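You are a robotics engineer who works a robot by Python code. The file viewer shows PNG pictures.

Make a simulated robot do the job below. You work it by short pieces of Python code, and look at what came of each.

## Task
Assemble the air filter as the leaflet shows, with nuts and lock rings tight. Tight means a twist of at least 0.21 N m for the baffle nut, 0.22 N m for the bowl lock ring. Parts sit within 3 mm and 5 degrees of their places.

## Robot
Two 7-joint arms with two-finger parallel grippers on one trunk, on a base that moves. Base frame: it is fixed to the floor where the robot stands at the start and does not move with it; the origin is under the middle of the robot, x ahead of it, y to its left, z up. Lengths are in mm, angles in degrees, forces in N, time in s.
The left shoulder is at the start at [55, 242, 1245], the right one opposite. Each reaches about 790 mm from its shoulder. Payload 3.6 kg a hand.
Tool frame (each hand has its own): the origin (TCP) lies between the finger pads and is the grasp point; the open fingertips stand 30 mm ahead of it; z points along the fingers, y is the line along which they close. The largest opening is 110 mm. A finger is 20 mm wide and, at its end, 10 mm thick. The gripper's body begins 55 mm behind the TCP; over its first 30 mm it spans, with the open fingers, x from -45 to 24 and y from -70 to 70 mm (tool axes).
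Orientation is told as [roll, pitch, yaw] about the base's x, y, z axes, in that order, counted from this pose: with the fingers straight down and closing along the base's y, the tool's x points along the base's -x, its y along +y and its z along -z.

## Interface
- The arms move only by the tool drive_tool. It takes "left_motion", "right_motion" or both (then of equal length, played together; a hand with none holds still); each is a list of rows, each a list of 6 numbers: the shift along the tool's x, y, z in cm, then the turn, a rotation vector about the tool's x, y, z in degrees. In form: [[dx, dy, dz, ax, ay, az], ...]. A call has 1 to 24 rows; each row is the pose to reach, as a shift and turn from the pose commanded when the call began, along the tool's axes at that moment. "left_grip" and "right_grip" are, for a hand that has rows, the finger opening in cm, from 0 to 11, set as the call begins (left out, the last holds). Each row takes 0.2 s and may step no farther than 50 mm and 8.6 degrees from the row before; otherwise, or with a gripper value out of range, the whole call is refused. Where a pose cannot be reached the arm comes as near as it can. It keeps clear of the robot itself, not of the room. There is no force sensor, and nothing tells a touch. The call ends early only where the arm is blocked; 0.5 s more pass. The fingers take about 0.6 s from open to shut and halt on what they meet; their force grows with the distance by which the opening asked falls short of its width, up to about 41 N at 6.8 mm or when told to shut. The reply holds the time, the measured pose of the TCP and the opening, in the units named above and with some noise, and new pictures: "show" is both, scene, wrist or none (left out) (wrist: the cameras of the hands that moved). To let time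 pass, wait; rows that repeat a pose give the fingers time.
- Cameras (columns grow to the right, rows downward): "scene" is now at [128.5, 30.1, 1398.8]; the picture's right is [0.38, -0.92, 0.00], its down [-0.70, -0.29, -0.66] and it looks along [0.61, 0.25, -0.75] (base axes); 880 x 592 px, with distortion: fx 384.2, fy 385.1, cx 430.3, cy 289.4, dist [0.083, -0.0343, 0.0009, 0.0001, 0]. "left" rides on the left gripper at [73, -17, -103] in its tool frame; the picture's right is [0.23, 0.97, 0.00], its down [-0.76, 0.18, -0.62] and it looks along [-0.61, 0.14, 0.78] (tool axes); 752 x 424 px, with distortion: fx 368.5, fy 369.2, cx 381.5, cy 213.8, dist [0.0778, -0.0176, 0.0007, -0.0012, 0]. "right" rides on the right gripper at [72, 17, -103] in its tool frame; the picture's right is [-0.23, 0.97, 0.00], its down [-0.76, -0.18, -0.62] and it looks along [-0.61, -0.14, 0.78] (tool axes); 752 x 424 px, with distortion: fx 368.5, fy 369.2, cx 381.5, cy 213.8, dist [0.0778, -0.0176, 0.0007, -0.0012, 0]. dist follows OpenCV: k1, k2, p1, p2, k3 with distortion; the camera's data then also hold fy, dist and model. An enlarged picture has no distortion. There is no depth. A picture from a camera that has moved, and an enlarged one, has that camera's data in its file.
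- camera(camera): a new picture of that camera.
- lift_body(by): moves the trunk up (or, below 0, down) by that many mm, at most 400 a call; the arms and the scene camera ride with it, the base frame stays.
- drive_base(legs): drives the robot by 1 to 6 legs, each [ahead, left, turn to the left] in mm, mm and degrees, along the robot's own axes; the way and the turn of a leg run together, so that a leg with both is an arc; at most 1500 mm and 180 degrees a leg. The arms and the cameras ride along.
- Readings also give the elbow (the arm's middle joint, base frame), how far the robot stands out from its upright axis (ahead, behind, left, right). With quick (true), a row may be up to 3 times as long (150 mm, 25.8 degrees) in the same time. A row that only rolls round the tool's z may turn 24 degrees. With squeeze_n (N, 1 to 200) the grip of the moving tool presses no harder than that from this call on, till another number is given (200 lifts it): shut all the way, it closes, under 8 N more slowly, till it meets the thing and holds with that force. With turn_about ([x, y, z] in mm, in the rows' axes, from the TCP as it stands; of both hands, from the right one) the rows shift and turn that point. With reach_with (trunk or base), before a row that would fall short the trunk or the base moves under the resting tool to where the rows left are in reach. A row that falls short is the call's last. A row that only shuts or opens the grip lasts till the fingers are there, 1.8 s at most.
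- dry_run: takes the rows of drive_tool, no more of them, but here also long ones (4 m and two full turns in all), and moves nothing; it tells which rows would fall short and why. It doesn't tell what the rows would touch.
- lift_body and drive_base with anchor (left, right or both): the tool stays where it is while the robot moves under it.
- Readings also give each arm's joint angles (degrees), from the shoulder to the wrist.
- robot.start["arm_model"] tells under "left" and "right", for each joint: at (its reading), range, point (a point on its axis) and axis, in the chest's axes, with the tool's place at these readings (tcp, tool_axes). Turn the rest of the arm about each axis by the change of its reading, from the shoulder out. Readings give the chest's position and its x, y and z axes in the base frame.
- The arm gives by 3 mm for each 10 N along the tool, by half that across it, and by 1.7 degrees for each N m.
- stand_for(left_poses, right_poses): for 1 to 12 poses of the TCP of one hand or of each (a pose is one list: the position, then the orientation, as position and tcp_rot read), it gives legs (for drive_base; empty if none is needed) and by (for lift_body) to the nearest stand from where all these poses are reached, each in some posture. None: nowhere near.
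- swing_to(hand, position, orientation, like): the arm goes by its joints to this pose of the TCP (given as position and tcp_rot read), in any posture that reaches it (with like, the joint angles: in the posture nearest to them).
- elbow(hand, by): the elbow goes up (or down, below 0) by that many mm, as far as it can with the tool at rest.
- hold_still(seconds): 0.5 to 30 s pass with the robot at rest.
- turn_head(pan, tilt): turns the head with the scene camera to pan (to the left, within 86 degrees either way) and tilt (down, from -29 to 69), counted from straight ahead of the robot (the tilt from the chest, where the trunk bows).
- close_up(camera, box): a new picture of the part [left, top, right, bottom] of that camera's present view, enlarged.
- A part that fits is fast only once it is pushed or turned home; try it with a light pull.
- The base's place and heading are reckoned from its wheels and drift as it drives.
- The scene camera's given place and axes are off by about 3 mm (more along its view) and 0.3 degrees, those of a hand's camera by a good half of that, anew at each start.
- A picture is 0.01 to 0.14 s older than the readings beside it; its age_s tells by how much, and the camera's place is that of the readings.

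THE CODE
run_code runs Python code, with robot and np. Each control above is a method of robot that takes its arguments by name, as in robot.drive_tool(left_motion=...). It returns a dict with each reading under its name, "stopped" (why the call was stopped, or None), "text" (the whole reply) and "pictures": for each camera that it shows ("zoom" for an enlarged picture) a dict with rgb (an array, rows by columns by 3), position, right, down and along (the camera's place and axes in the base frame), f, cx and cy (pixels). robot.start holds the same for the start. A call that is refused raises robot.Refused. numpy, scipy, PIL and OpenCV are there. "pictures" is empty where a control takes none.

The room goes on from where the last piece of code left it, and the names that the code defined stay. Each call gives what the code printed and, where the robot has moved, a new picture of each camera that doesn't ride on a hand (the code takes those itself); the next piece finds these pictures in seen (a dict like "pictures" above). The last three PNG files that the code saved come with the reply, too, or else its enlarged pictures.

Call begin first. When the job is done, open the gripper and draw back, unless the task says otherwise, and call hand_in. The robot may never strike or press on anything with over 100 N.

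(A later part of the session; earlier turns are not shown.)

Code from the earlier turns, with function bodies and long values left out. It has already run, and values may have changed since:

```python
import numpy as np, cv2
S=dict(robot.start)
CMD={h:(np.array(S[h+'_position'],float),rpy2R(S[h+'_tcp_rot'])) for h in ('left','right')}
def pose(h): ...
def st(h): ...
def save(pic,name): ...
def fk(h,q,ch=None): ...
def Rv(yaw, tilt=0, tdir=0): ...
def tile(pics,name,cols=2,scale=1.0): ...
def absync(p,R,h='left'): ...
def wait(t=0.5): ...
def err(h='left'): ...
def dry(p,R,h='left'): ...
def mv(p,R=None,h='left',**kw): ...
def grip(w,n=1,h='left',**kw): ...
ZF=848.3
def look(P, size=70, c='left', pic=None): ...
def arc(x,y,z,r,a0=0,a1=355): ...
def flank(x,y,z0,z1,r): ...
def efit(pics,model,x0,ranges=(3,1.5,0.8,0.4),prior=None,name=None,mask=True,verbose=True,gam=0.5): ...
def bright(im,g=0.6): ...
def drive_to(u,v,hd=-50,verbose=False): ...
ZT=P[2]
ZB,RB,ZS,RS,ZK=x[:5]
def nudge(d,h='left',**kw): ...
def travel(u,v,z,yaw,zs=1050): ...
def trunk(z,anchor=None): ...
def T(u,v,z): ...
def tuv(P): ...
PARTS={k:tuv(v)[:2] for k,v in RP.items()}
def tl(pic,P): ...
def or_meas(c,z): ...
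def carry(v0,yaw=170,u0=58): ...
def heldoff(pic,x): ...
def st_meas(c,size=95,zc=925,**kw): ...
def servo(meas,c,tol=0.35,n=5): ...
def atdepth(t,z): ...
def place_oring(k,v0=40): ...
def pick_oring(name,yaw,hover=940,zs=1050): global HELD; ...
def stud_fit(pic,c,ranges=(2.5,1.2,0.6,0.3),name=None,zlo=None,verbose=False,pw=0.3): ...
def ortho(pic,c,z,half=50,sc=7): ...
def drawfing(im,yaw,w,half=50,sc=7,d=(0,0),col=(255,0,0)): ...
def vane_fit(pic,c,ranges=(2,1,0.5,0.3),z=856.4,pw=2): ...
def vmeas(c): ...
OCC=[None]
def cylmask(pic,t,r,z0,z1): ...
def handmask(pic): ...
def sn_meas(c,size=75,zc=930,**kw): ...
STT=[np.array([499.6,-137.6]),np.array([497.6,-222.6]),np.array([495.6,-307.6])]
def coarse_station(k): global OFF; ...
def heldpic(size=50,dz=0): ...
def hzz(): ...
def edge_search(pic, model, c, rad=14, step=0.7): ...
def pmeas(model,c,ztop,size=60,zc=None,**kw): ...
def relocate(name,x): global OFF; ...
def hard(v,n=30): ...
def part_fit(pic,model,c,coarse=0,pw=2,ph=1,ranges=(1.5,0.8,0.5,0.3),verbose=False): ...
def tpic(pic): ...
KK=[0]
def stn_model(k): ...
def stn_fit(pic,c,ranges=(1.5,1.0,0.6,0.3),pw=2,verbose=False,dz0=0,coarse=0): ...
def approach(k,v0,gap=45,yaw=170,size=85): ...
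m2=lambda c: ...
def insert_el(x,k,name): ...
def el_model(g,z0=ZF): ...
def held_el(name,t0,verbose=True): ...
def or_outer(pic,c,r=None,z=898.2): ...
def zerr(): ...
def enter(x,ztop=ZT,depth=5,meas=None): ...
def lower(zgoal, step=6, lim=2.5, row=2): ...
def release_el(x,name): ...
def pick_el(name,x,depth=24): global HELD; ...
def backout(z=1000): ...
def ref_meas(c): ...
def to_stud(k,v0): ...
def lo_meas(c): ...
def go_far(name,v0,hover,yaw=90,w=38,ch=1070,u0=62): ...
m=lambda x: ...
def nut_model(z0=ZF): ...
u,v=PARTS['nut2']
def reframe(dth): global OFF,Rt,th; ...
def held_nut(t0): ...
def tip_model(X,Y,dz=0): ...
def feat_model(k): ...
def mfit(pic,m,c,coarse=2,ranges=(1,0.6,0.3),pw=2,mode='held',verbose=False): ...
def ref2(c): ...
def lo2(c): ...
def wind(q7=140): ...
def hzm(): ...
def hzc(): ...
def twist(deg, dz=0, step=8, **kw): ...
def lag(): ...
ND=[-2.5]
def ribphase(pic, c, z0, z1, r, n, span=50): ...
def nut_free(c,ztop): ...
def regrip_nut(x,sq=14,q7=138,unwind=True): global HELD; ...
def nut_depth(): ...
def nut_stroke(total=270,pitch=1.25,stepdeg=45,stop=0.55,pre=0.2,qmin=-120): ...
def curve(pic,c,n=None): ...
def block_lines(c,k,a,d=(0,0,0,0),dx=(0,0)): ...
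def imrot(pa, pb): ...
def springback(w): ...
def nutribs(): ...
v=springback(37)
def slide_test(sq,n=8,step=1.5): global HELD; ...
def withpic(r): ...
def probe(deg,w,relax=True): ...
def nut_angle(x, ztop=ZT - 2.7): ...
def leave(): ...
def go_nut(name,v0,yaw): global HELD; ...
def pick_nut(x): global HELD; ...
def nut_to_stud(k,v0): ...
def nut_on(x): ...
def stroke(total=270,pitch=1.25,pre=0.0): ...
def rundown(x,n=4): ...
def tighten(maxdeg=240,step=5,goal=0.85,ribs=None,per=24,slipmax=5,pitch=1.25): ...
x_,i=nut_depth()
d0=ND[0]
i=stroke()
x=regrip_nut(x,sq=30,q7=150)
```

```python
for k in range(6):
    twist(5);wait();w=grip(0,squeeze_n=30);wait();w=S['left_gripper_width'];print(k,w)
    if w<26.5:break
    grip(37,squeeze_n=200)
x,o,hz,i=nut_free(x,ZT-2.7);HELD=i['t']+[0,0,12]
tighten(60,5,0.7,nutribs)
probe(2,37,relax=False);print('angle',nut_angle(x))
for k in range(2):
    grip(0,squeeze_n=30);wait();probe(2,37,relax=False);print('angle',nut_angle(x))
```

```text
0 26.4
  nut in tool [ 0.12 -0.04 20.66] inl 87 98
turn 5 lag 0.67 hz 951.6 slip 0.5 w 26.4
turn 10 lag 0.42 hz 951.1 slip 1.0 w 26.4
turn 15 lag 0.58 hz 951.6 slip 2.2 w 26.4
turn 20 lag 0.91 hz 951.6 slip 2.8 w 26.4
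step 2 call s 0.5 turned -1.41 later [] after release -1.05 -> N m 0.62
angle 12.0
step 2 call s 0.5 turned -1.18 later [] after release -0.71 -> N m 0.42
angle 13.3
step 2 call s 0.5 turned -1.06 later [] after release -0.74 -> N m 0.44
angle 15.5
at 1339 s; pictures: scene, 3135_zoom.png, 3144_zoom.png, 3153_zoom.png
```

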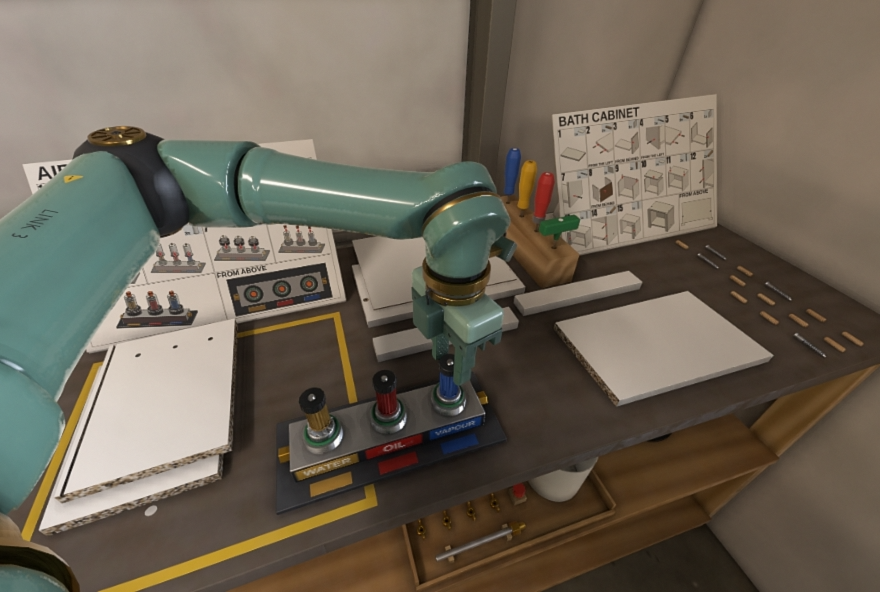

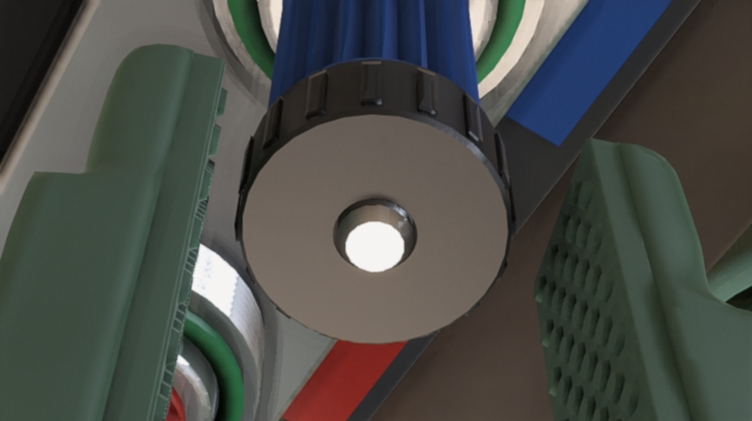

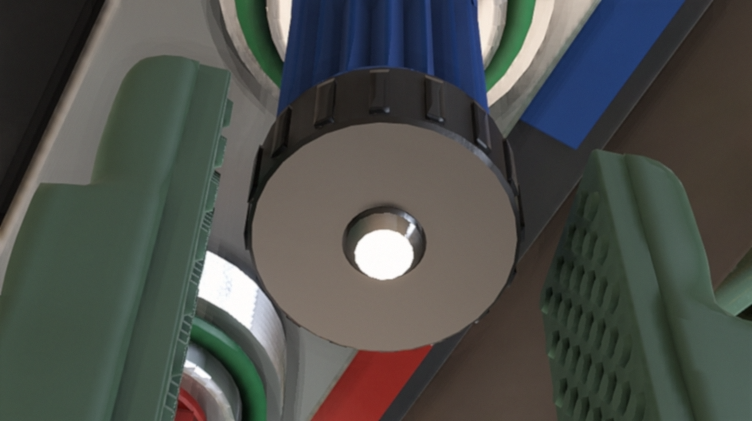

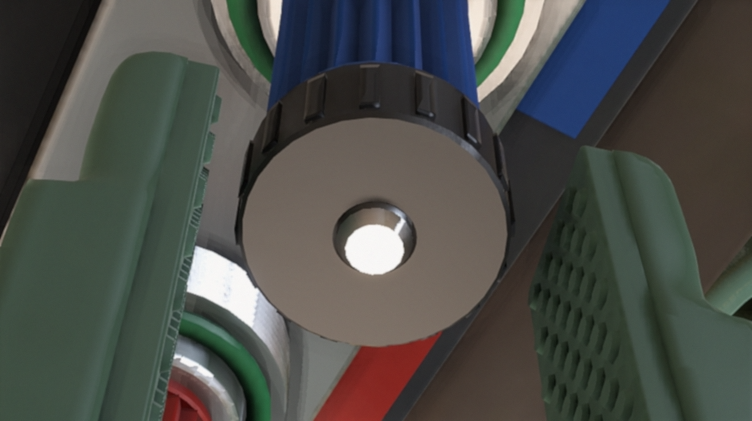

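```python
leave()
def gold(im):
    f=im.astype(float);return (f[...,0]-f[...,2])/(f.sum(2)/3+10)
BH=89.5
def bowl_model(z0=ZF): return lambda X,Y,dz=0,dh=0: arc(X,Y,z0+BH-1+dz+dh,4.5,100,260)+flank(X,Y,z0+BH-11+dz+dh,z0+BH-1.5+dz+dh,4.5)+arc(X,Y,z0+BH-11.8+dz+dh,4.5,-70,70)+arc(X,Y,z0+0.2+dz,23.65,-80,80)
def go_bowl(name,v0,yaw,ch=1130):
    global HELD
    HELD=np.array([0,0,30.]);go_far(name,v0,1000,yaw=yaw,w=54,ch=ch)
    u,v=PARTS[name];pic=look(T(u,v,ZF+45),105);return pic
pic=go_bowl('bowl1',560,120)
x,i=part_fit(pic,bowl_model(),T(*PARTS['bowl1'],0),coarse=16,ph=0.3,verbose=True);relocate('bowl1',x);tile([pic,i['ims'][0]],'a')
```

```text
base [ 54.02 576.76   0.  ] -48.8 [556.0, 317.0, 561.0, 569.0]
left [ 557.1  704.9 1000.2] [ -0.1  -0.1 140.3] w 54.2 q [ 130.3   61.4 -123.4   76.  -108.   104.3  -33.6] t 1355.2
fit [555.63 709.58  -0.01  -0.51] inl 75 / 120 [(32, 0.28), (14, 0.08), (14, 0.24), (28, 0.02), (32, 0.07)]
drift [-0.76  4.1 ]
at 1355 s; pictures: scene, a.png
```

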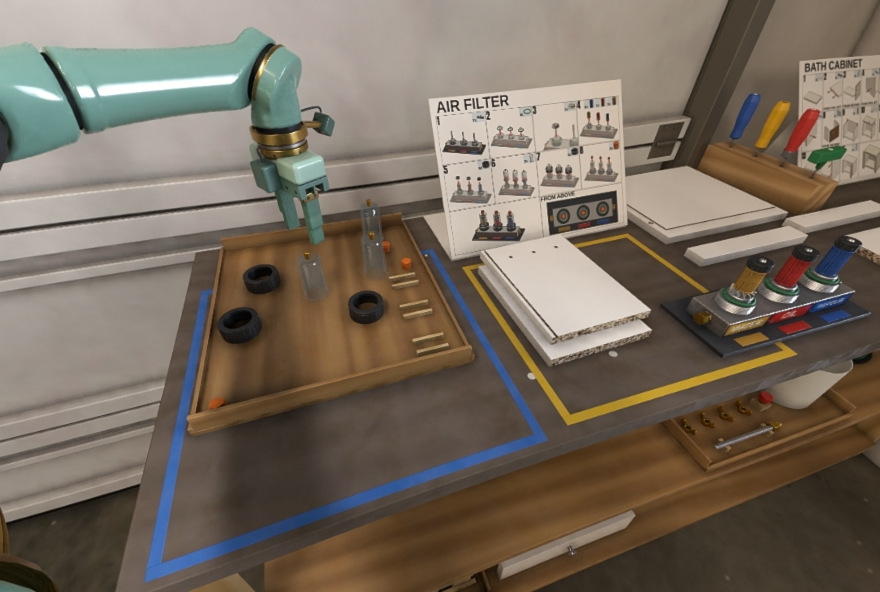

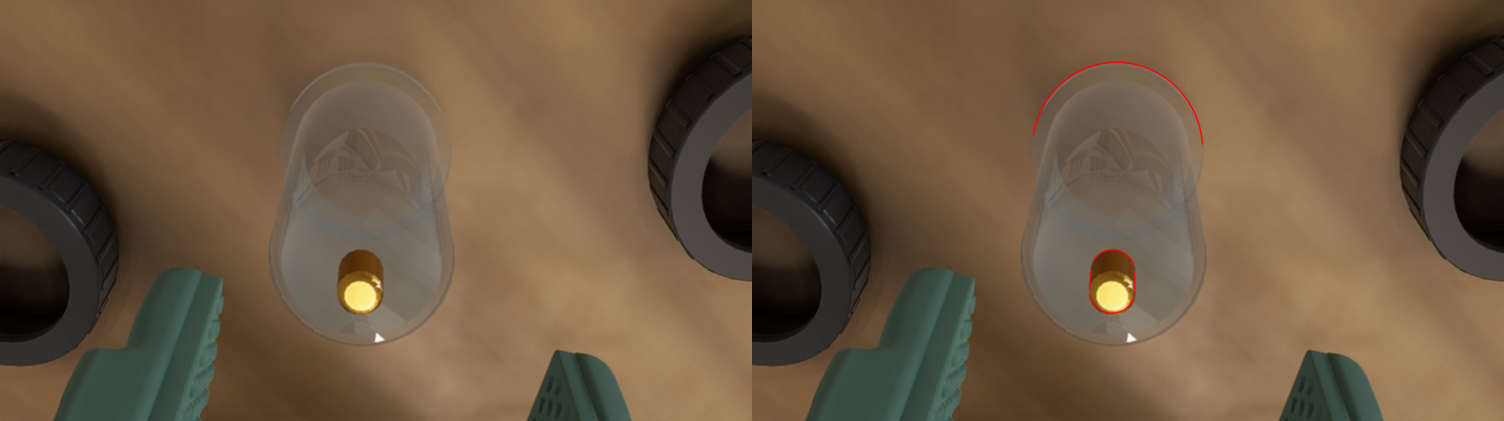

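```python
o,hz=heldoff(pic,x);nudge(o);nudge([0,0,ZF+BH+4-hz],step=10);wait()
p1=look(np.r_[x[:2],ZF+55],100);x,i=part_fit(p1,bowl_model(),x,coarse=3,ph=0.3,verbose=True);o,hz=heldoff(p1,x);print(o)
nudge(o);nudge([0,0,ZF+44-hz],step=8);wait()
p2=look(np.r_[x[:2],ZF+55],100);x,i=part_fit(p2,bowl_model(),x,coarse=3,ph=0.3,verbose=True);o,hz=heldoff(p2,x);print(o)
ims=[]
for p in(p1,p2):
    m=lambda x: arc(x[0],x[1],ZF+x[2],x[3])+flank(x[0],x[1],ZF+x[4]+0.5,ZF+x[2]-1.5,x[5])+arc(x[0],x[1],ZF+x[4],x[5],-70,70)+arc(x[0],x[1],ZF+0.2,x[6],-80,80)+flank(x[0],x[1],ZF+12,ZF+68,x[7])
    xx,i=efit([p],m,[x[0],x[1],89,3.3,77.2,4.5,23.65,19.7],ranges=(1,0.6,0.3));ims.append(i['ims'][0])
tile(ims,'a')
```

```text
fit [555.29 710.09   0.    -0.24] inl 70 / 120 [(32, 0.26), (14, 0.21), (14, 0.09), (28, 0.05), (32, 0.03)]
[-0.77  1.55]
fit [555.81 710.21  -0.01  -0.58] inl 81 / 120 [(32, 0.19), (14, 0.06), (14, 0.26), (28, 0.04), (32, 0.03)]
[ 0.38 -1.86]
fit [555.42 710.08  89.85   3.19  77.99   4.65  23.54  19.86] inl 165 / 187 [(71, 0.01), (14, 0.02), (14, 0.03), (28, 0.02), (32, 0.03), (14, 0.12), (14, 0.05)]
fit [555.91 710.06  89.43   3.17  77.64   4.65  23.53  19.8 ] inl 167 / 186 [(71, 0.02), (14, 0.02), (14, 0.01), (28, 0.01), (32, 0.05), (14, 0.2), (13, 0.07)]
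at 1360 s; pictures: scene, a.png
```

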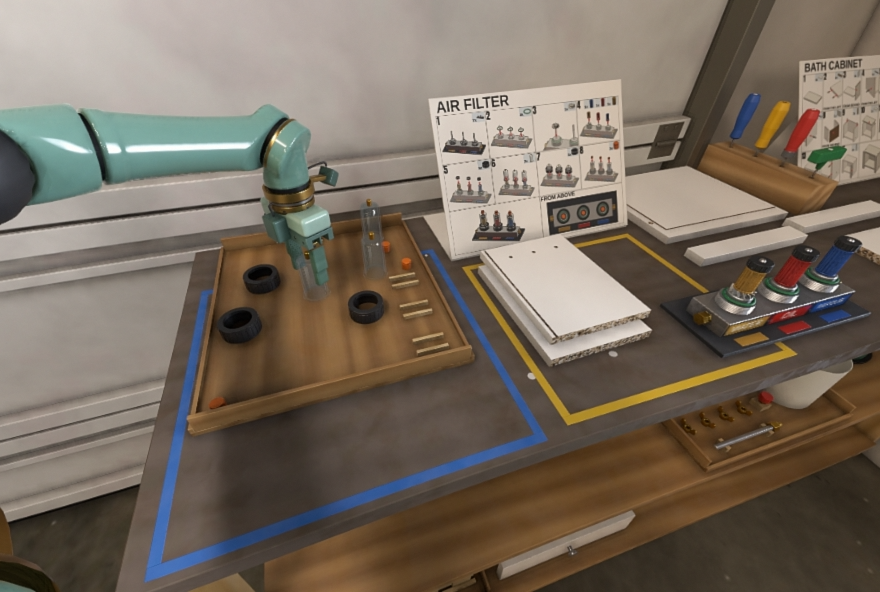

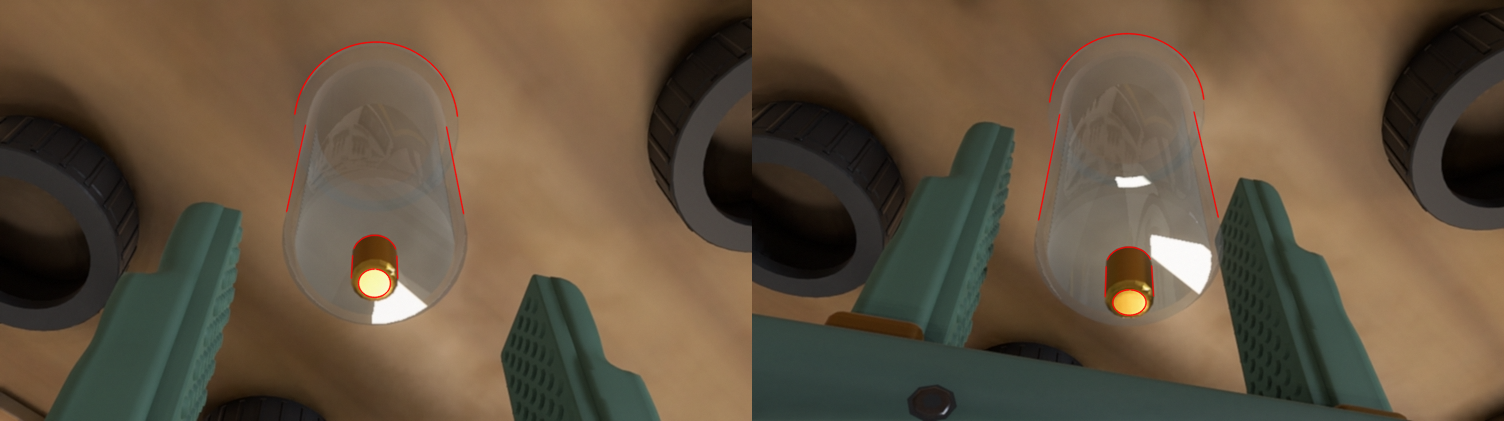

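```python
BH=89.7
def nip(X,Y,z): return arc(X,Y,z,3.18)+flank(X,Y,z-11.3,z-1.7,4.65)+arc(X,Y,z-11.85,4.65,-70,70)
def bowl_model(z0=ZF): return lambda X,Y,dz=0,dh=0: nip(X,Y,z0+BH+dz+dh)+arc(X,Y,z0+0.2+dz,23.54,-80,80)
def held_bowl(t0):
    p,R=pose('left');pic=look(p+R@np.array([0,0,t0[2]-55]),100);q=tpic(pic)
    m=lambda x: nip(x[0],x[1],x[2]+BH)+arc(x[0],x[1],x[2]+0.2,23.54,-80,80)
    x,i=efit([q],m,[-t0[0],t0[1],-t0[2]],ranges=(0.8,0.5,0.3));return np.array([-x[0],x[1],-x[2]]),i
def pick_bowl(x,descend=True):
    global HELD
    HELD=np.array([0,0,30.]);zt=ZF+BH
    meas=lambda c:pmeas(bowl_model(),c,zt,size=100,zc=ZF+55,ph=3,pw=0.7,ranges=(1,0.5,0.3),coarse=4)
    if descend:
        x,o,hz,i=meas(x);nudge(o);nudge([0,0,zt+4-hz],step=10);wait()
        x,o,hz,i=meas(x);nudge(o);nudge([0,0,ZF+44-hz],step=8);wait()
    x,o,hz,i=servo(meas,x,0.8,3);im1=i['ims'][0]
    print('w',grip(0,squeeze_n=10));wait()
    x,o,hz,i=meas(x);t0=i['t']+[0,0,BH]
    nudge([0,0,25],step=6);wait()
    t,i=held_bowl(t0);print('held',t,'expected',t0,S['left_gripper_width']);HELD=(t+t0)/2
    OCC[0]=[(24.5,t[2]-6,t[2]+1),(20.5,t[2]-BH,t[2])]
    tile([im1,i['ims'][0]],'a')
pick_bowl(x,False)
```

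```text
top in tool [  1.51   1.15 -16.66] dz,dh [-0.28 -0.02] off [ 0.43 -1.99] inl 151 159 tcpz 921.1
top in tool [ -0.91  -0.13 -15.6 ] dz,dh [0.14 0.01] off [-0.64  0.58] inl 150 159 tcpz 922.5
top in tool [  0.05   0.13 -15.18] dz,dh [0.41 0.03] off [-0.08 -0.22] inl 153 159 tcpz 923.3
w 39.5
top in tool [ -0.07  -0.04 -15.53] dz,dh [0.47 0.04] off [0.12 0.01] inl 147 159 tcpz 923.0
fit [ -0.41  -0.13 -73.54] inl 149 / 159 [(71, 0.02), (14, 0.02), (14, 0.04), (28, 0.03), (32, 0.04)]
held [ 0.41 -0.13 73.54] expected [-0.07 -0.04 74.17] 39.4
at 1366 s; pictures: scene, a.png
```

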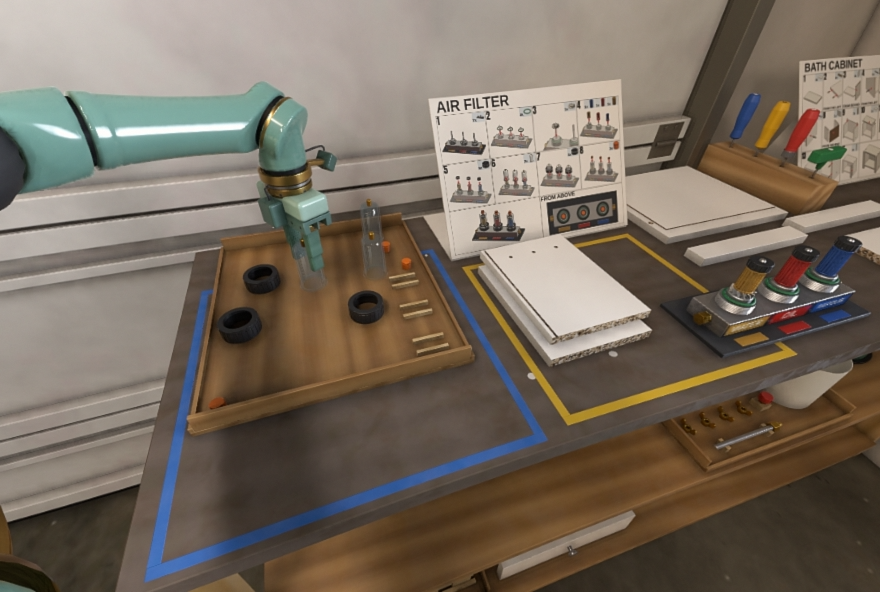

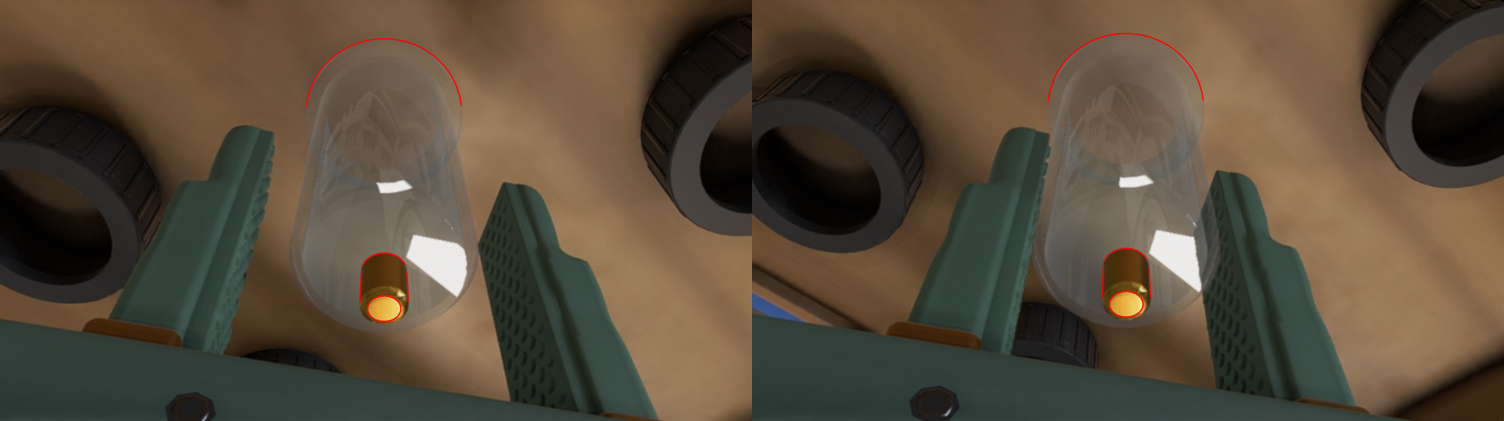

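```python
ZC=[1095]
def carry(v0,yaw=170,u0=58):
    p=CMD['left'][0]
    if p[2]<ZC[0]-10: assert mv(np.r_[p[:2],ZC[0]-10],step=25)
    b=tuv([*S['robot x, y, heading'][:2],0])
    assert mv(T(590,b[1]-160,ZC[0]),Rv(yaw))
    if abs(b[1]-v0)>30 or abs(b[0]-u0)>20: drive_to(u0,v0)
ZN=ZT-2.8
def top_model(k):
    zb=912.3 if k==0 else 904.3
    return lambda X,Y,dz=0: arc(X,Y,ZT+dz,2.9)+arc(X,Y,ZN-0.5+dz,14.09,100,260)+arc(X,Y,ZN-11.7+dz,14.07,-70,70)+arc(X,Y,ZB+dz,RB,-80,80)
def top_meas(c,coarse=2.5):
    pic=look(np.r_[c[:2],935],85);x,i=mfit(pic,top_model(KK[0]),c,coarse=coarse,pw=1,mode='all');o,hz=heldoff(pic,x)
    print('top off',o,'hz',round(hz-x[2],1),'dz',round(x[2],1),'inl',i['inl'],i['n'],[p[1] for p in i['per']],'err',err()[:3]);return x,o,hz-x[2],i
def bowl_to(k,v0):
    KK[0]=k;carry(v0);travel(*STT[k],ZT+22+HELD[2],170,zs=ZC[0]);c=coarse_station(k)
    x,o,hz,i=top_meas(c);im1=i['ims'][0];nudge(np.r_[o,970-hz],step=6);wait()
    x,o,hz,i=top_meas(x);tile([im1,i['ims'][0]],'a');return x
backout(1035)
x=bowl_to(0,70)
```

```text
base [65.38 64.9   0.  ] -48.6 [540.0, 317.0, 558.0, 572.0]
drift [-0.42  1.19] OFF [  0.21 -17.28   0.  ]
top off [0.25 2.24] hz 988.0 dz 0.0 inl 118 159 [0.09, 0.19, 0.11, 0.07] err [-0.93  0.31 -0.82]
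top off [ 0.44 -0.93] hz 970.9 dz 0.2 inl 110 160 [0.08, 0.29, 0.09, 0.11] err [-1.38  0.37  1.07]
at 1381 s; pictures: scene, a.png
```

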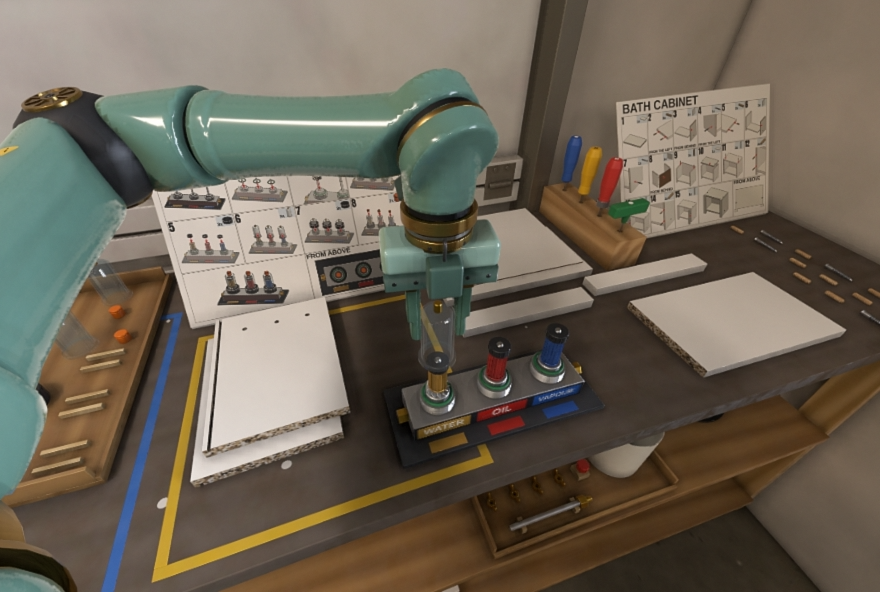

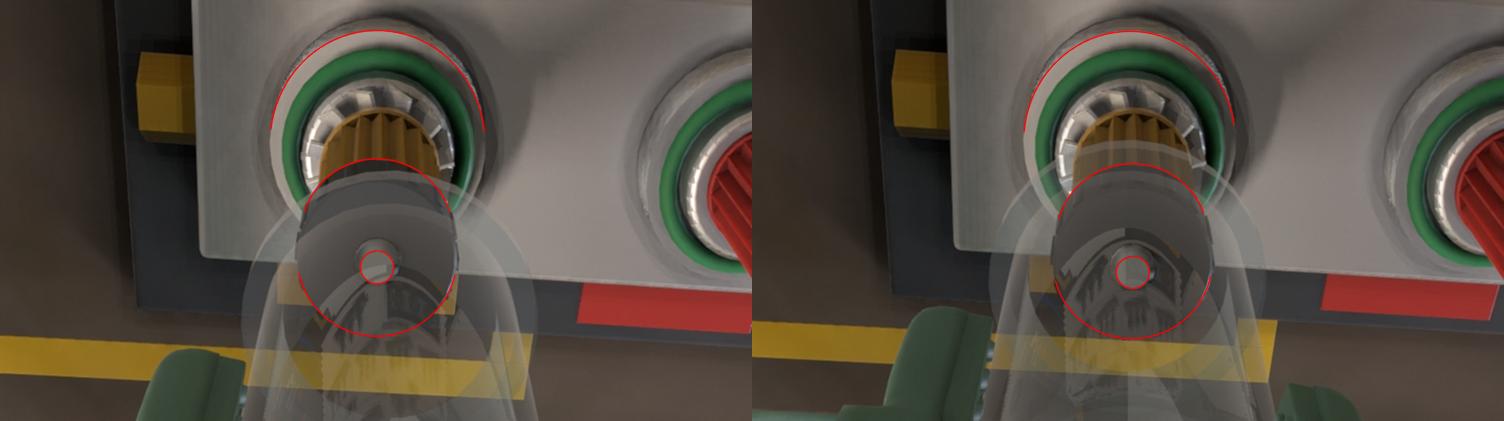

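```python
def bowl_down(x,k):
    x,o,hz,i=top_meas(x);nudge(o);
    assert lower(950,step=10,row=3)
    x,o,hz,i=top_meas(x);nudge(o*0.8)
    assert lower(916 if k==0 else 908,step=14,row=4)
    x,o,hz,i=servo(top_meas,x,0.45,5);im1=i['ims'][0]
    ok=lower(897.5,step=3,lim=2.0,row=1.5);print(ok,round(hzm(),1),round(hzc(),1))
    x,o,hz,i=top_meas(x);tile([im1,i['ims'][0]],'a');return x
x=bowl_down(x,0)
z=look(np.r_[x[:2],905],60,'scene');save(z,'b')
```

```text
top off [ 0.43 -0.93] hz 970.9 dz 0.2 inl 108 161 [0.07, 0.25, 0.09, 0.12] err [-1.38  0.37  1.07]
top off [-1.79  0.85] hz 949.6 dz -0.0 inl 128 163 [0.06, 0.07, 0.09, 0.04] err [ 0.7   0.1  -1.45]
top off [ 0.64 -0.41] hz 916.2 dz 0.2 inl 124 160 [0.07, 0.09, 0.12, 0.04] err [0.53 0.22 0.35]
top off [1.14 0.32] hz 916.3 dz -0.1 inl 102 161 [0.06, 0.06, 0.19, 0.17] err [-0.98 -0.85 -0.35]
top off [-0.33 -0.34] hz 917.3 dz 0.3 inl 120 160 [0.08, 0.15, 0.06, 0.1] err [-0.72 -0.17  1.55]
top off [0.56 0.13] hz 916.0 dz -0.1 inl 118 159 [0.06, 0.07, 0.11, 0.07] err [-0.85 -0.   -0.35]
top off [ 0.23 -0.62] hz 915.3 dz -0.2 inl 127 160 [0.07, 0.05, 0.12, 0.09] err [-2.2   1.19 -0.85]
resistance 2.3 at 900.3
False 900.3 898.0
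top off [-1.1  -0.23] hz 900.1 dz 0.2 inl 86 160 [0.1, 0.2, 0.1, 0.2] err [-0.6  -0.51  1.35]
at 1402 s; pictures: scene, a.png, b.png
```

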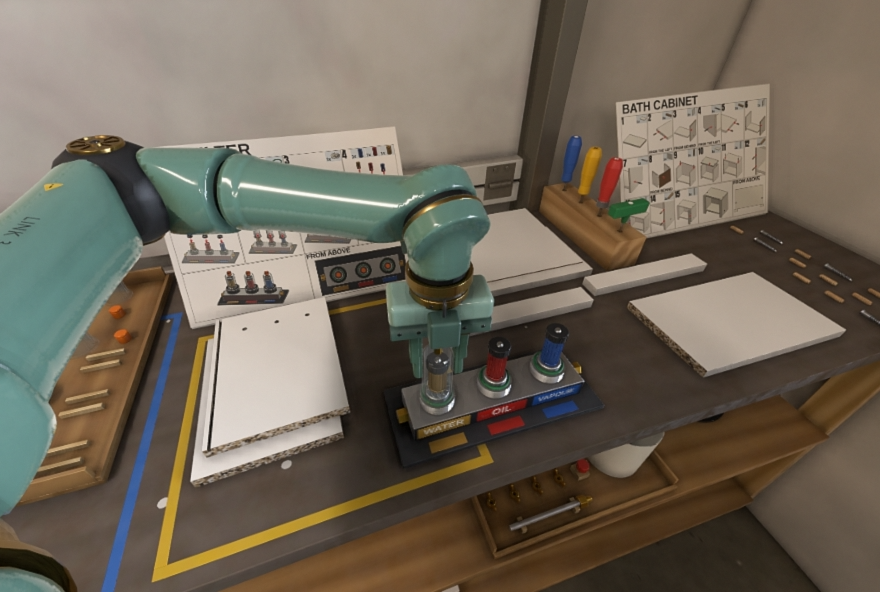

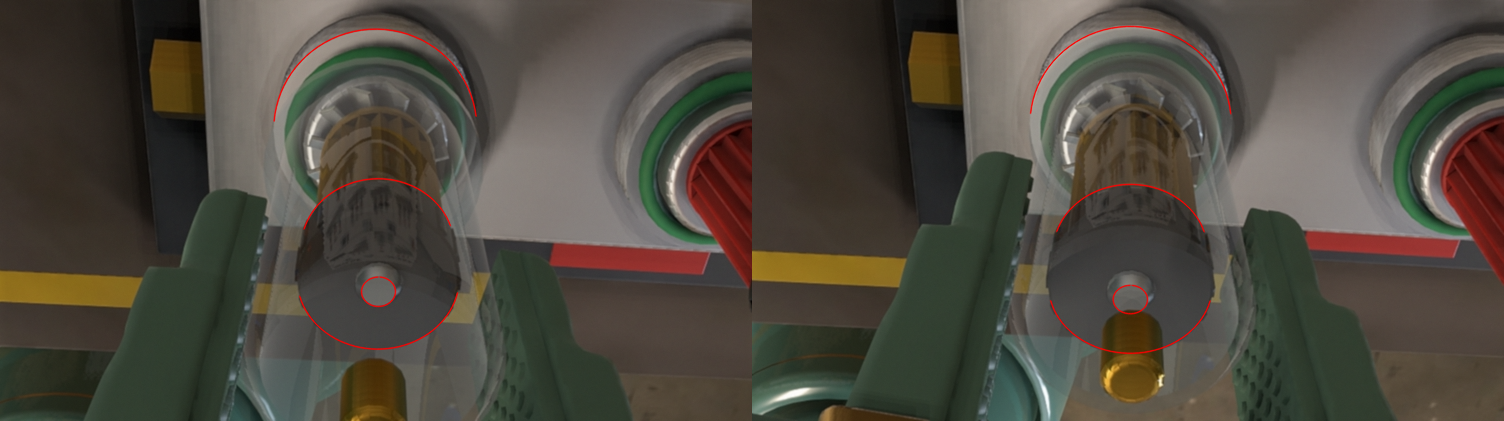

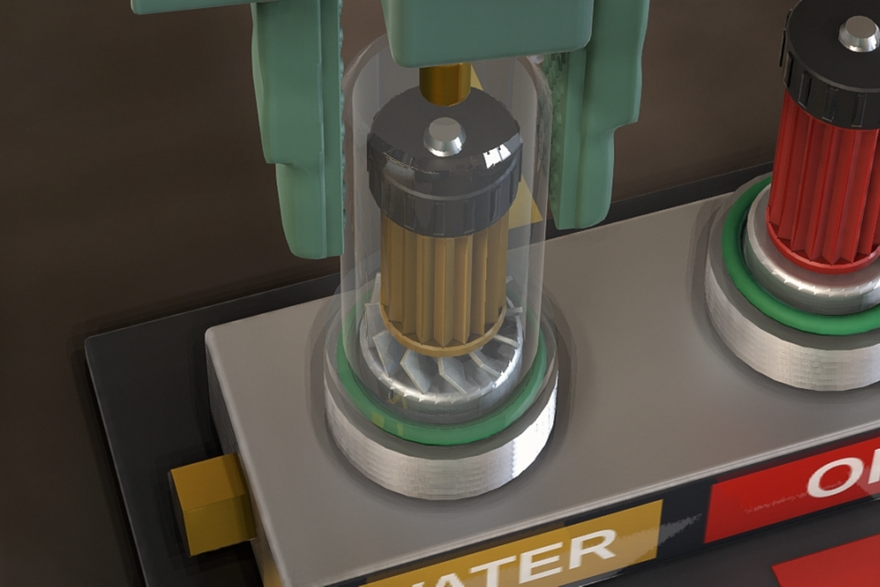

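```python
def bowl_release(x):
    nudge([0,0,max(0,zerr()-0.5)]);grip(54,squeeze_n=200);wait();nudge([0,0,60],step=12);wait()
    pic=look(np.r_[x[:2],950],90)
    m=lambda v: nip(v[3],v[4],v[5])+top_model(KK[0])(v[0],v[1],v[2])[1:]
    xx,i=efit([pic],m,[x[0],x[1],0,x[0],x[1],990],ranges=(2,1,0.5,0.3),prior=lambda v:hard([v[2]*4,(v[5]-v[2]-990)*2],400));save(i['ims'][0],'a')
    print('nipple offset',xx[3:5]-xx[:2],'top',xx[5]-xx[2])
bowl_release(x)
pic=go_bowl('bowl2',450,120)
x,i=part_fit(pic,bowl_model(),T(*PARTS['bowl2'],0),coarse=16,ph=3,verbose=True);relocate('bowl2',x);save(i['ims'][0],'b')
```

```text
fit [516.3   26.92   0.09 517.45  27.06 990.13] inl 153 / 216 [(71, 0.03), (14, 0.03), (14, 0.02), (28, 0.03), (29, 0.26), (28, 0.1), (32, 0.13)]
nipple offset [1.15 0.15] top 990.0407603034643
base [ 62.2  461.89   0.  ] -48.8 [569.0, 295.0, 555.0, 572.0]
left [ 618.4  609.2 1001. ] [ -0.1   0.  140. ] w 54.2 q [ 128.8   58.7 -123.4   69.5 -106.5  104.2  -38.1] t 1418.6
fit [618.58 612.17   0.04   0.03] inl 112 / 159 [(71, 0.03), (14, 0.02), (14, 0.09), (28, 0.03), (32, 0.2)]
drift [-0.14  2.  ]
at 1419 s; pictures: scene, a.png, b.png
```

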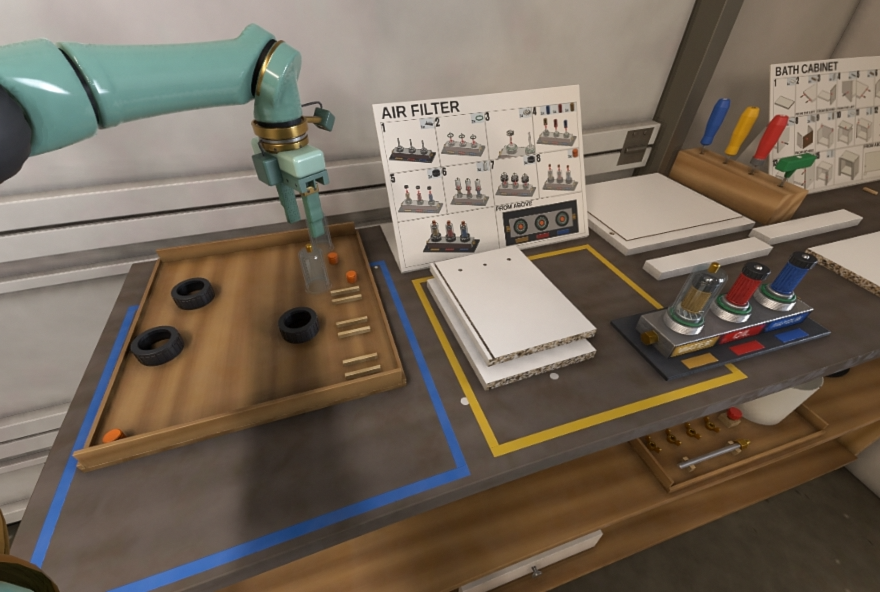

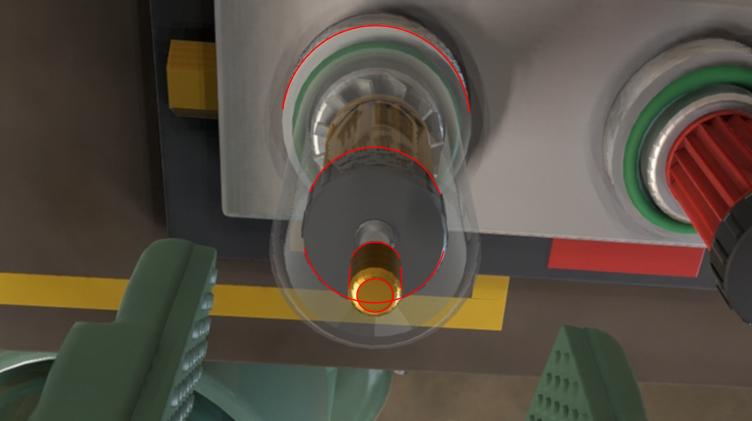

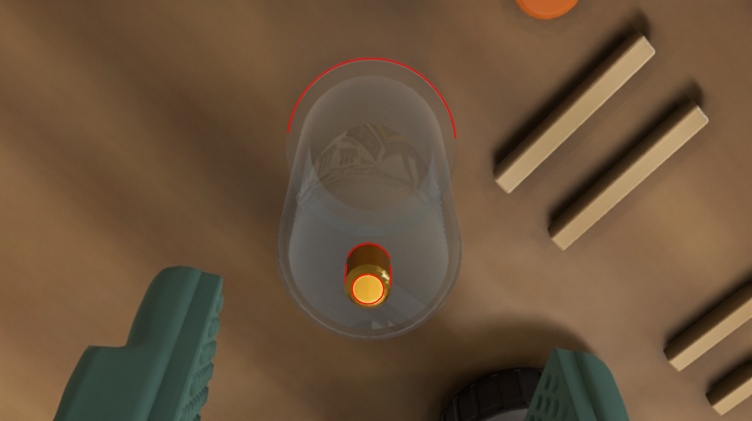

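```python
pick_bowl(x)
backout(1035)
x=bowl_to(1,-15)
x=bowl_down(x,1)
```

```text
top in tool [-2.1  -1.81 62.21] dz,dh [0.46 0.04] off [-0.4   2.81] inl 136 159 tcpz 1000.7
top in tool [ 0.62  0.51 32.93] dz,dh [0.48 0.04] off [ 0.15 -0.78] inl 141 159 tcpz 971.5
top in tool [ -1.15  -0.71 -15.78] dz,dh [0.28 0.03] off [-0.46  1.19] inl 156 159 tcpz 922.5
top in tool [  0.48  -0.39 -15.78] dz,dh [0.42 0.04] off [ 0.56 -0.06] inl 156 159 tcpz 922.7
w 39.6
top in tool [  0.55  -0.08 -15.14] dz,dh [0.28 0.03] off [ 0.48 -0.37] inl 149 159 tcpz 923.2
fit [ -0.84  -0.13 -74.2 ] inl 153 / 159 [(71, 0.03), (14, 0.02), (14, 0.07), (28, 0.03), (32, 0.07)]
held [ 0.84 -0.13 74.2 ] expected [ 0.55 -0.08 74.56] 39.6
base [ 60.41 -28.94   0.  ] -48.3 [536.0, 296.0, 556.0, 573.0]
drift [3.9  1.61] OFF [  4.11 -15.67   0.  ]
top off [3.04 1.64] hz 989.0 dz 0.1 inl 114 163 [0.08, 0.11, 0.11, 0.16] err [-0.36 -0.41  0.45]
top off [-0.38  0.22] hz 970.0 dz 0.1 inl 107 159 [0.07, 0.15, 0.14, 0.13] err [0.09 0.06 0.13]
top off [-0.39  0.23] hz 970.0 dz 0.1 inl 112 157 [0.07, 0.12, 0.14, 0.14] err [0.09 0.06 0.13]
top off [-1.07 -0.39] hz 951.8 dz 0.1 inl 95 163 [0.1, 0.26, 0.07, 0.24] err [-0.01  0.42  2.12]
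top off [1.43 1.21] hz 908.6 dz 0.2 inl 96 160 [0.05, 0.28, 0.17, 0.09] err [ 0.24 -1.06  1.12]
top off [-0.51 -1.03] hz 908.5 dz 0.1 inl 98 156 [0.05, 0.28, 0.2, 0.12] err [0.02 0.43 0.52]
top off [-0.22  0.26] hz 909.3 dz 0.3 inl 95 159 [0.06, 0.29, 0.16, 0.14] err [ 0.12 -0.84  0.52]
resistance 2.2 at 899.7
False 899.7 897.5
top off [0.29 0.74] hz 899.6 dz 0.1 inl 95 160 [0.05, 0.26, 0.24, 0.06] err [-1.68 -1.04  2.32]
at 1459 s; pictures: scene, a.png
```

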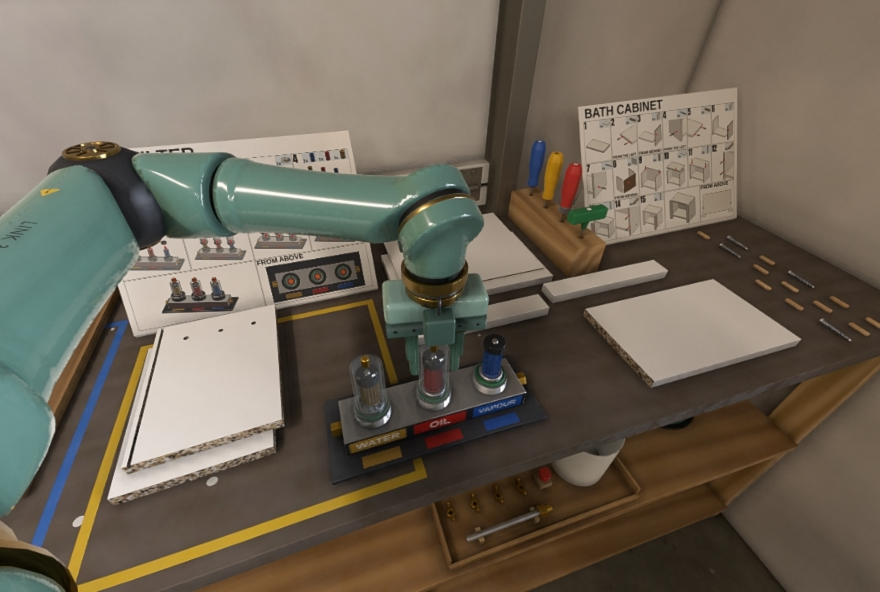

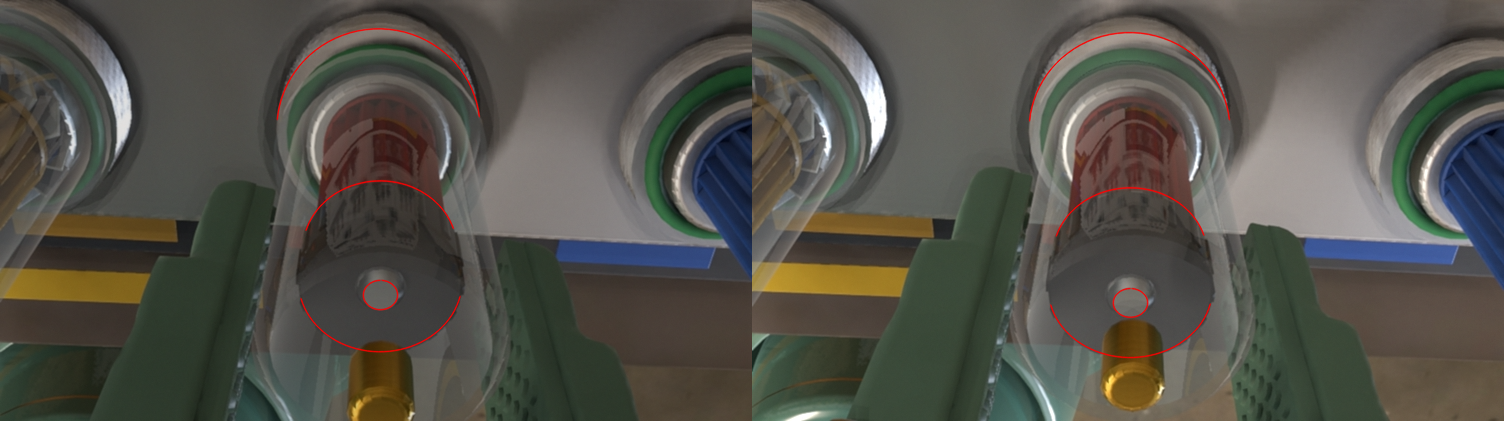

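```python
bowl_release(x)
HELD=np.array([0,0,30.]);go_far('bowl3',330,990,yaw=90,w=54,ch=1080,u0=66)
u,v=PARTS['bowl3'];pic=look(T(u,v,ZF+45),105)
x,i=part_fit(pic,bowl_model(),T(u,v,0),coarse=16,ph=3,verbose=True);relocate('bowl3',x);save(i['ims'][0],'b')
```

```text
fit [547.04 -52.26   0.06 547.4  -52.96 990.05] inl 134 / 215 [(71, 0.04), (14, 0.07), (14, 0.26), (28, 0.03), (28, 0.2), (28, 0.11), (32, 0.36)]
nipple offset [ 0.36 -0.71] top 989.983616494404
base [ 61.55 342.47   0.  ] -48.2 [580.0, 293.0, 552.0, 572.0]
DRY: left hand would fall short: row 4 (row 4: the arm is stretched; short by 12.0 mm and 0.0 degrees; no clear posture reaches the last pose from here; it does with the base 100.0 mm ahead and 0.0 to the left; it does with the tool turned by [10.0, -28.0, 0.0] degrees about the base axes; with reach_with the robot looks for a place from which the rows are in reach)
Traceback (most recent call last):
  File "code116", line 3, in <module>
    HELD=np.array([0,0,30.]);go_far('bowl3',330,990,yaw=90,w=54,ch=1080,u0=66)
                             ~~~~~~^^^^^^^^^^^^^^^^^^^^^^^^^^^^^^^^^^^^^^^^^^^
  File "code82", line 7, in go_far
    travel(u,v,hover,yaw,zs=max(1000,hover));grip(w,squeeze_n=200);st('left')
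    ~~~~~~^^^^^^^^^^^^^^^^^^^^^^^^^^^^^^^^^^
  File "code39", line 24, in travel
    assert mv(T(u,v,max(zs,z)),Rv(yaw))
           ~~^^^^^^^^^^^^^^^^^^^^^^^^^^
AssertionError
at 1474 s; pictures: scene, a.png
```

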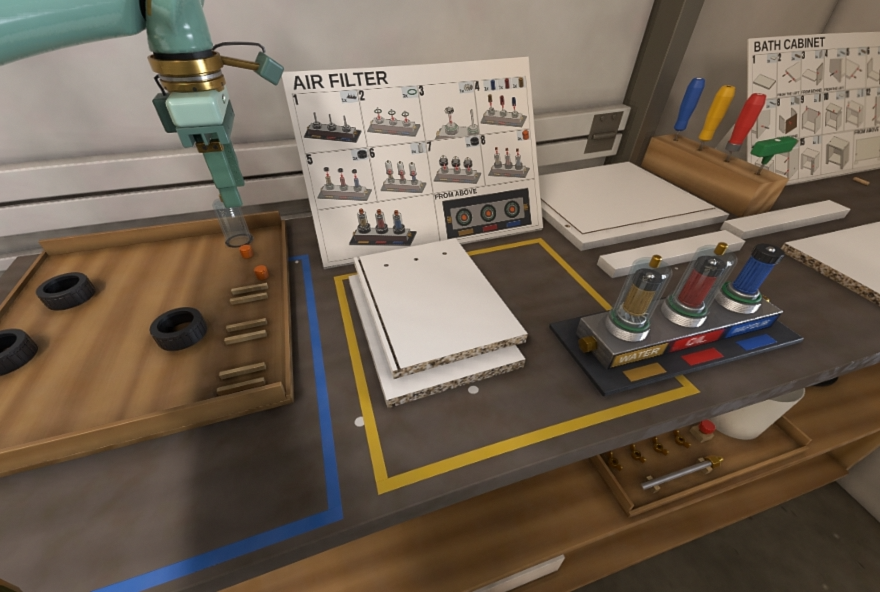

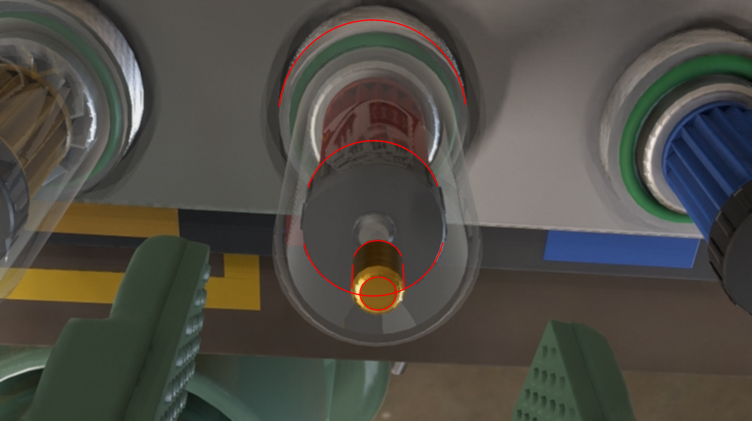

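```python
assert mv(T(730,430,1020))
drive_to(76,335,-56)
u,v=PARTS['bowl3']
print(dry(T(u,v,995),Rv(90))['text']);print(tuv(fk('left',S['left_joint angles'])[2][1]))
```

```text
base [ 76.69 336.69   0.  ] -56.2 [467.0, 281.0, 625.0, 583.0]
every row is in reach
[ 343.28  375.44 1074.78]
at 1479 s; pictures: scene
```

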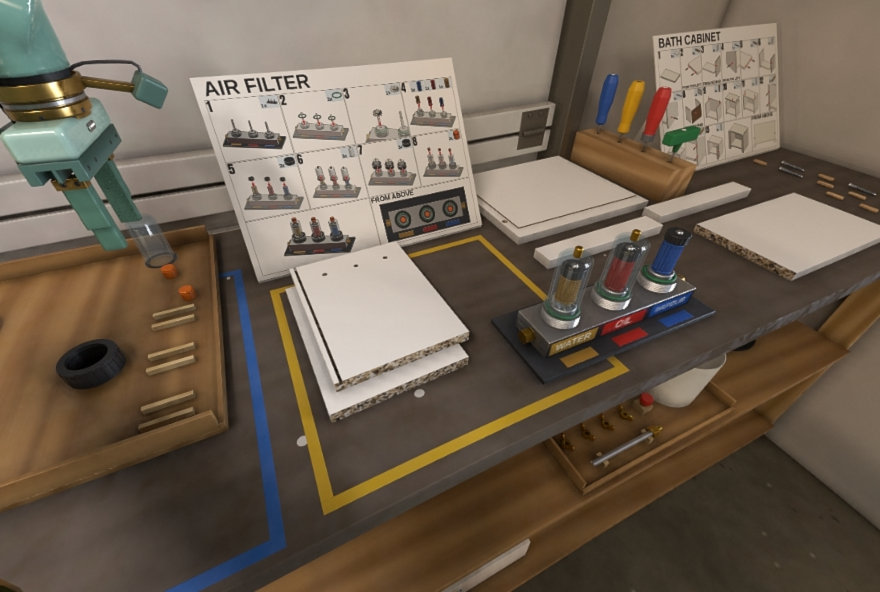

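```python
assert mv(T(u-60,v+10,1000),Rv(90));assert mv(T(u,v,990));absync(T(u,v,990),Rv(90));grip(54,squeeze_n=200);wait();st('left')
pic=look(T(u,v,ZF+45),105)
x,i=part_fit(pic,bowl_model(),T(u,v,0),coarse=16,ph=3,verbose=True);relocate('bowl3',x);save(i['ims'][0],'b')
assert i['inl']>95
pick_bowl(x)
```

```text
left [746.5 633.4 988.4] [ -0.1   0.1 110.1] w 53.3 q [ 119.8   70.3  -86.5   37.  -149.4  131.9 -116.9] t 1483.0
fit [744.6  636.84  -0.01  -0.01] inl 103 / 159 [(71, 0.09), (14, 0.04), (14, 0.18), (28, 0.03), (32, 0.46)]
drift [-1.91  2.29]
top in tool [-3.15  0.81 51.18] dz,dh [-0.1  -0.01] off [-1.83  2.63] inl 102 159 tcpz 989.1
top in tool [-0.64  0.95 35.15] dz,dh [-0.2  -0.01] off [-1.11  0.27] inl 105 159 tcpz 972.9
top in tool [  0.94   0.08 -16.81] dz,dh [0.2  0.02] off [ 0.25 -0.84] inl 79 158 tcpz 921.4
top in tool [ -0.32   0.04 -16.26] dz,dh [0.44 0.04] off [-0.12  0.4 ] inl 78 159 tcpz 922.2
w 39.4
top in tool [ -0.65  -0.   -16.12] dz,dh [0.2  0.02] off [-0.1   0.67] inl 65 159 tcpz 922.1
fit [  0.29  -0.11 -73.01] inl 84 / 159 [(71, 0.51), (14, 0.02), (14, 0.02), (28, 0.03), (32, 0.08)]
held [-0.29 -0.11 73.01] expected [-0.65 -0.   73.58] 39.4
at 1492 s; pictures: scene, b.png, a.png
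```

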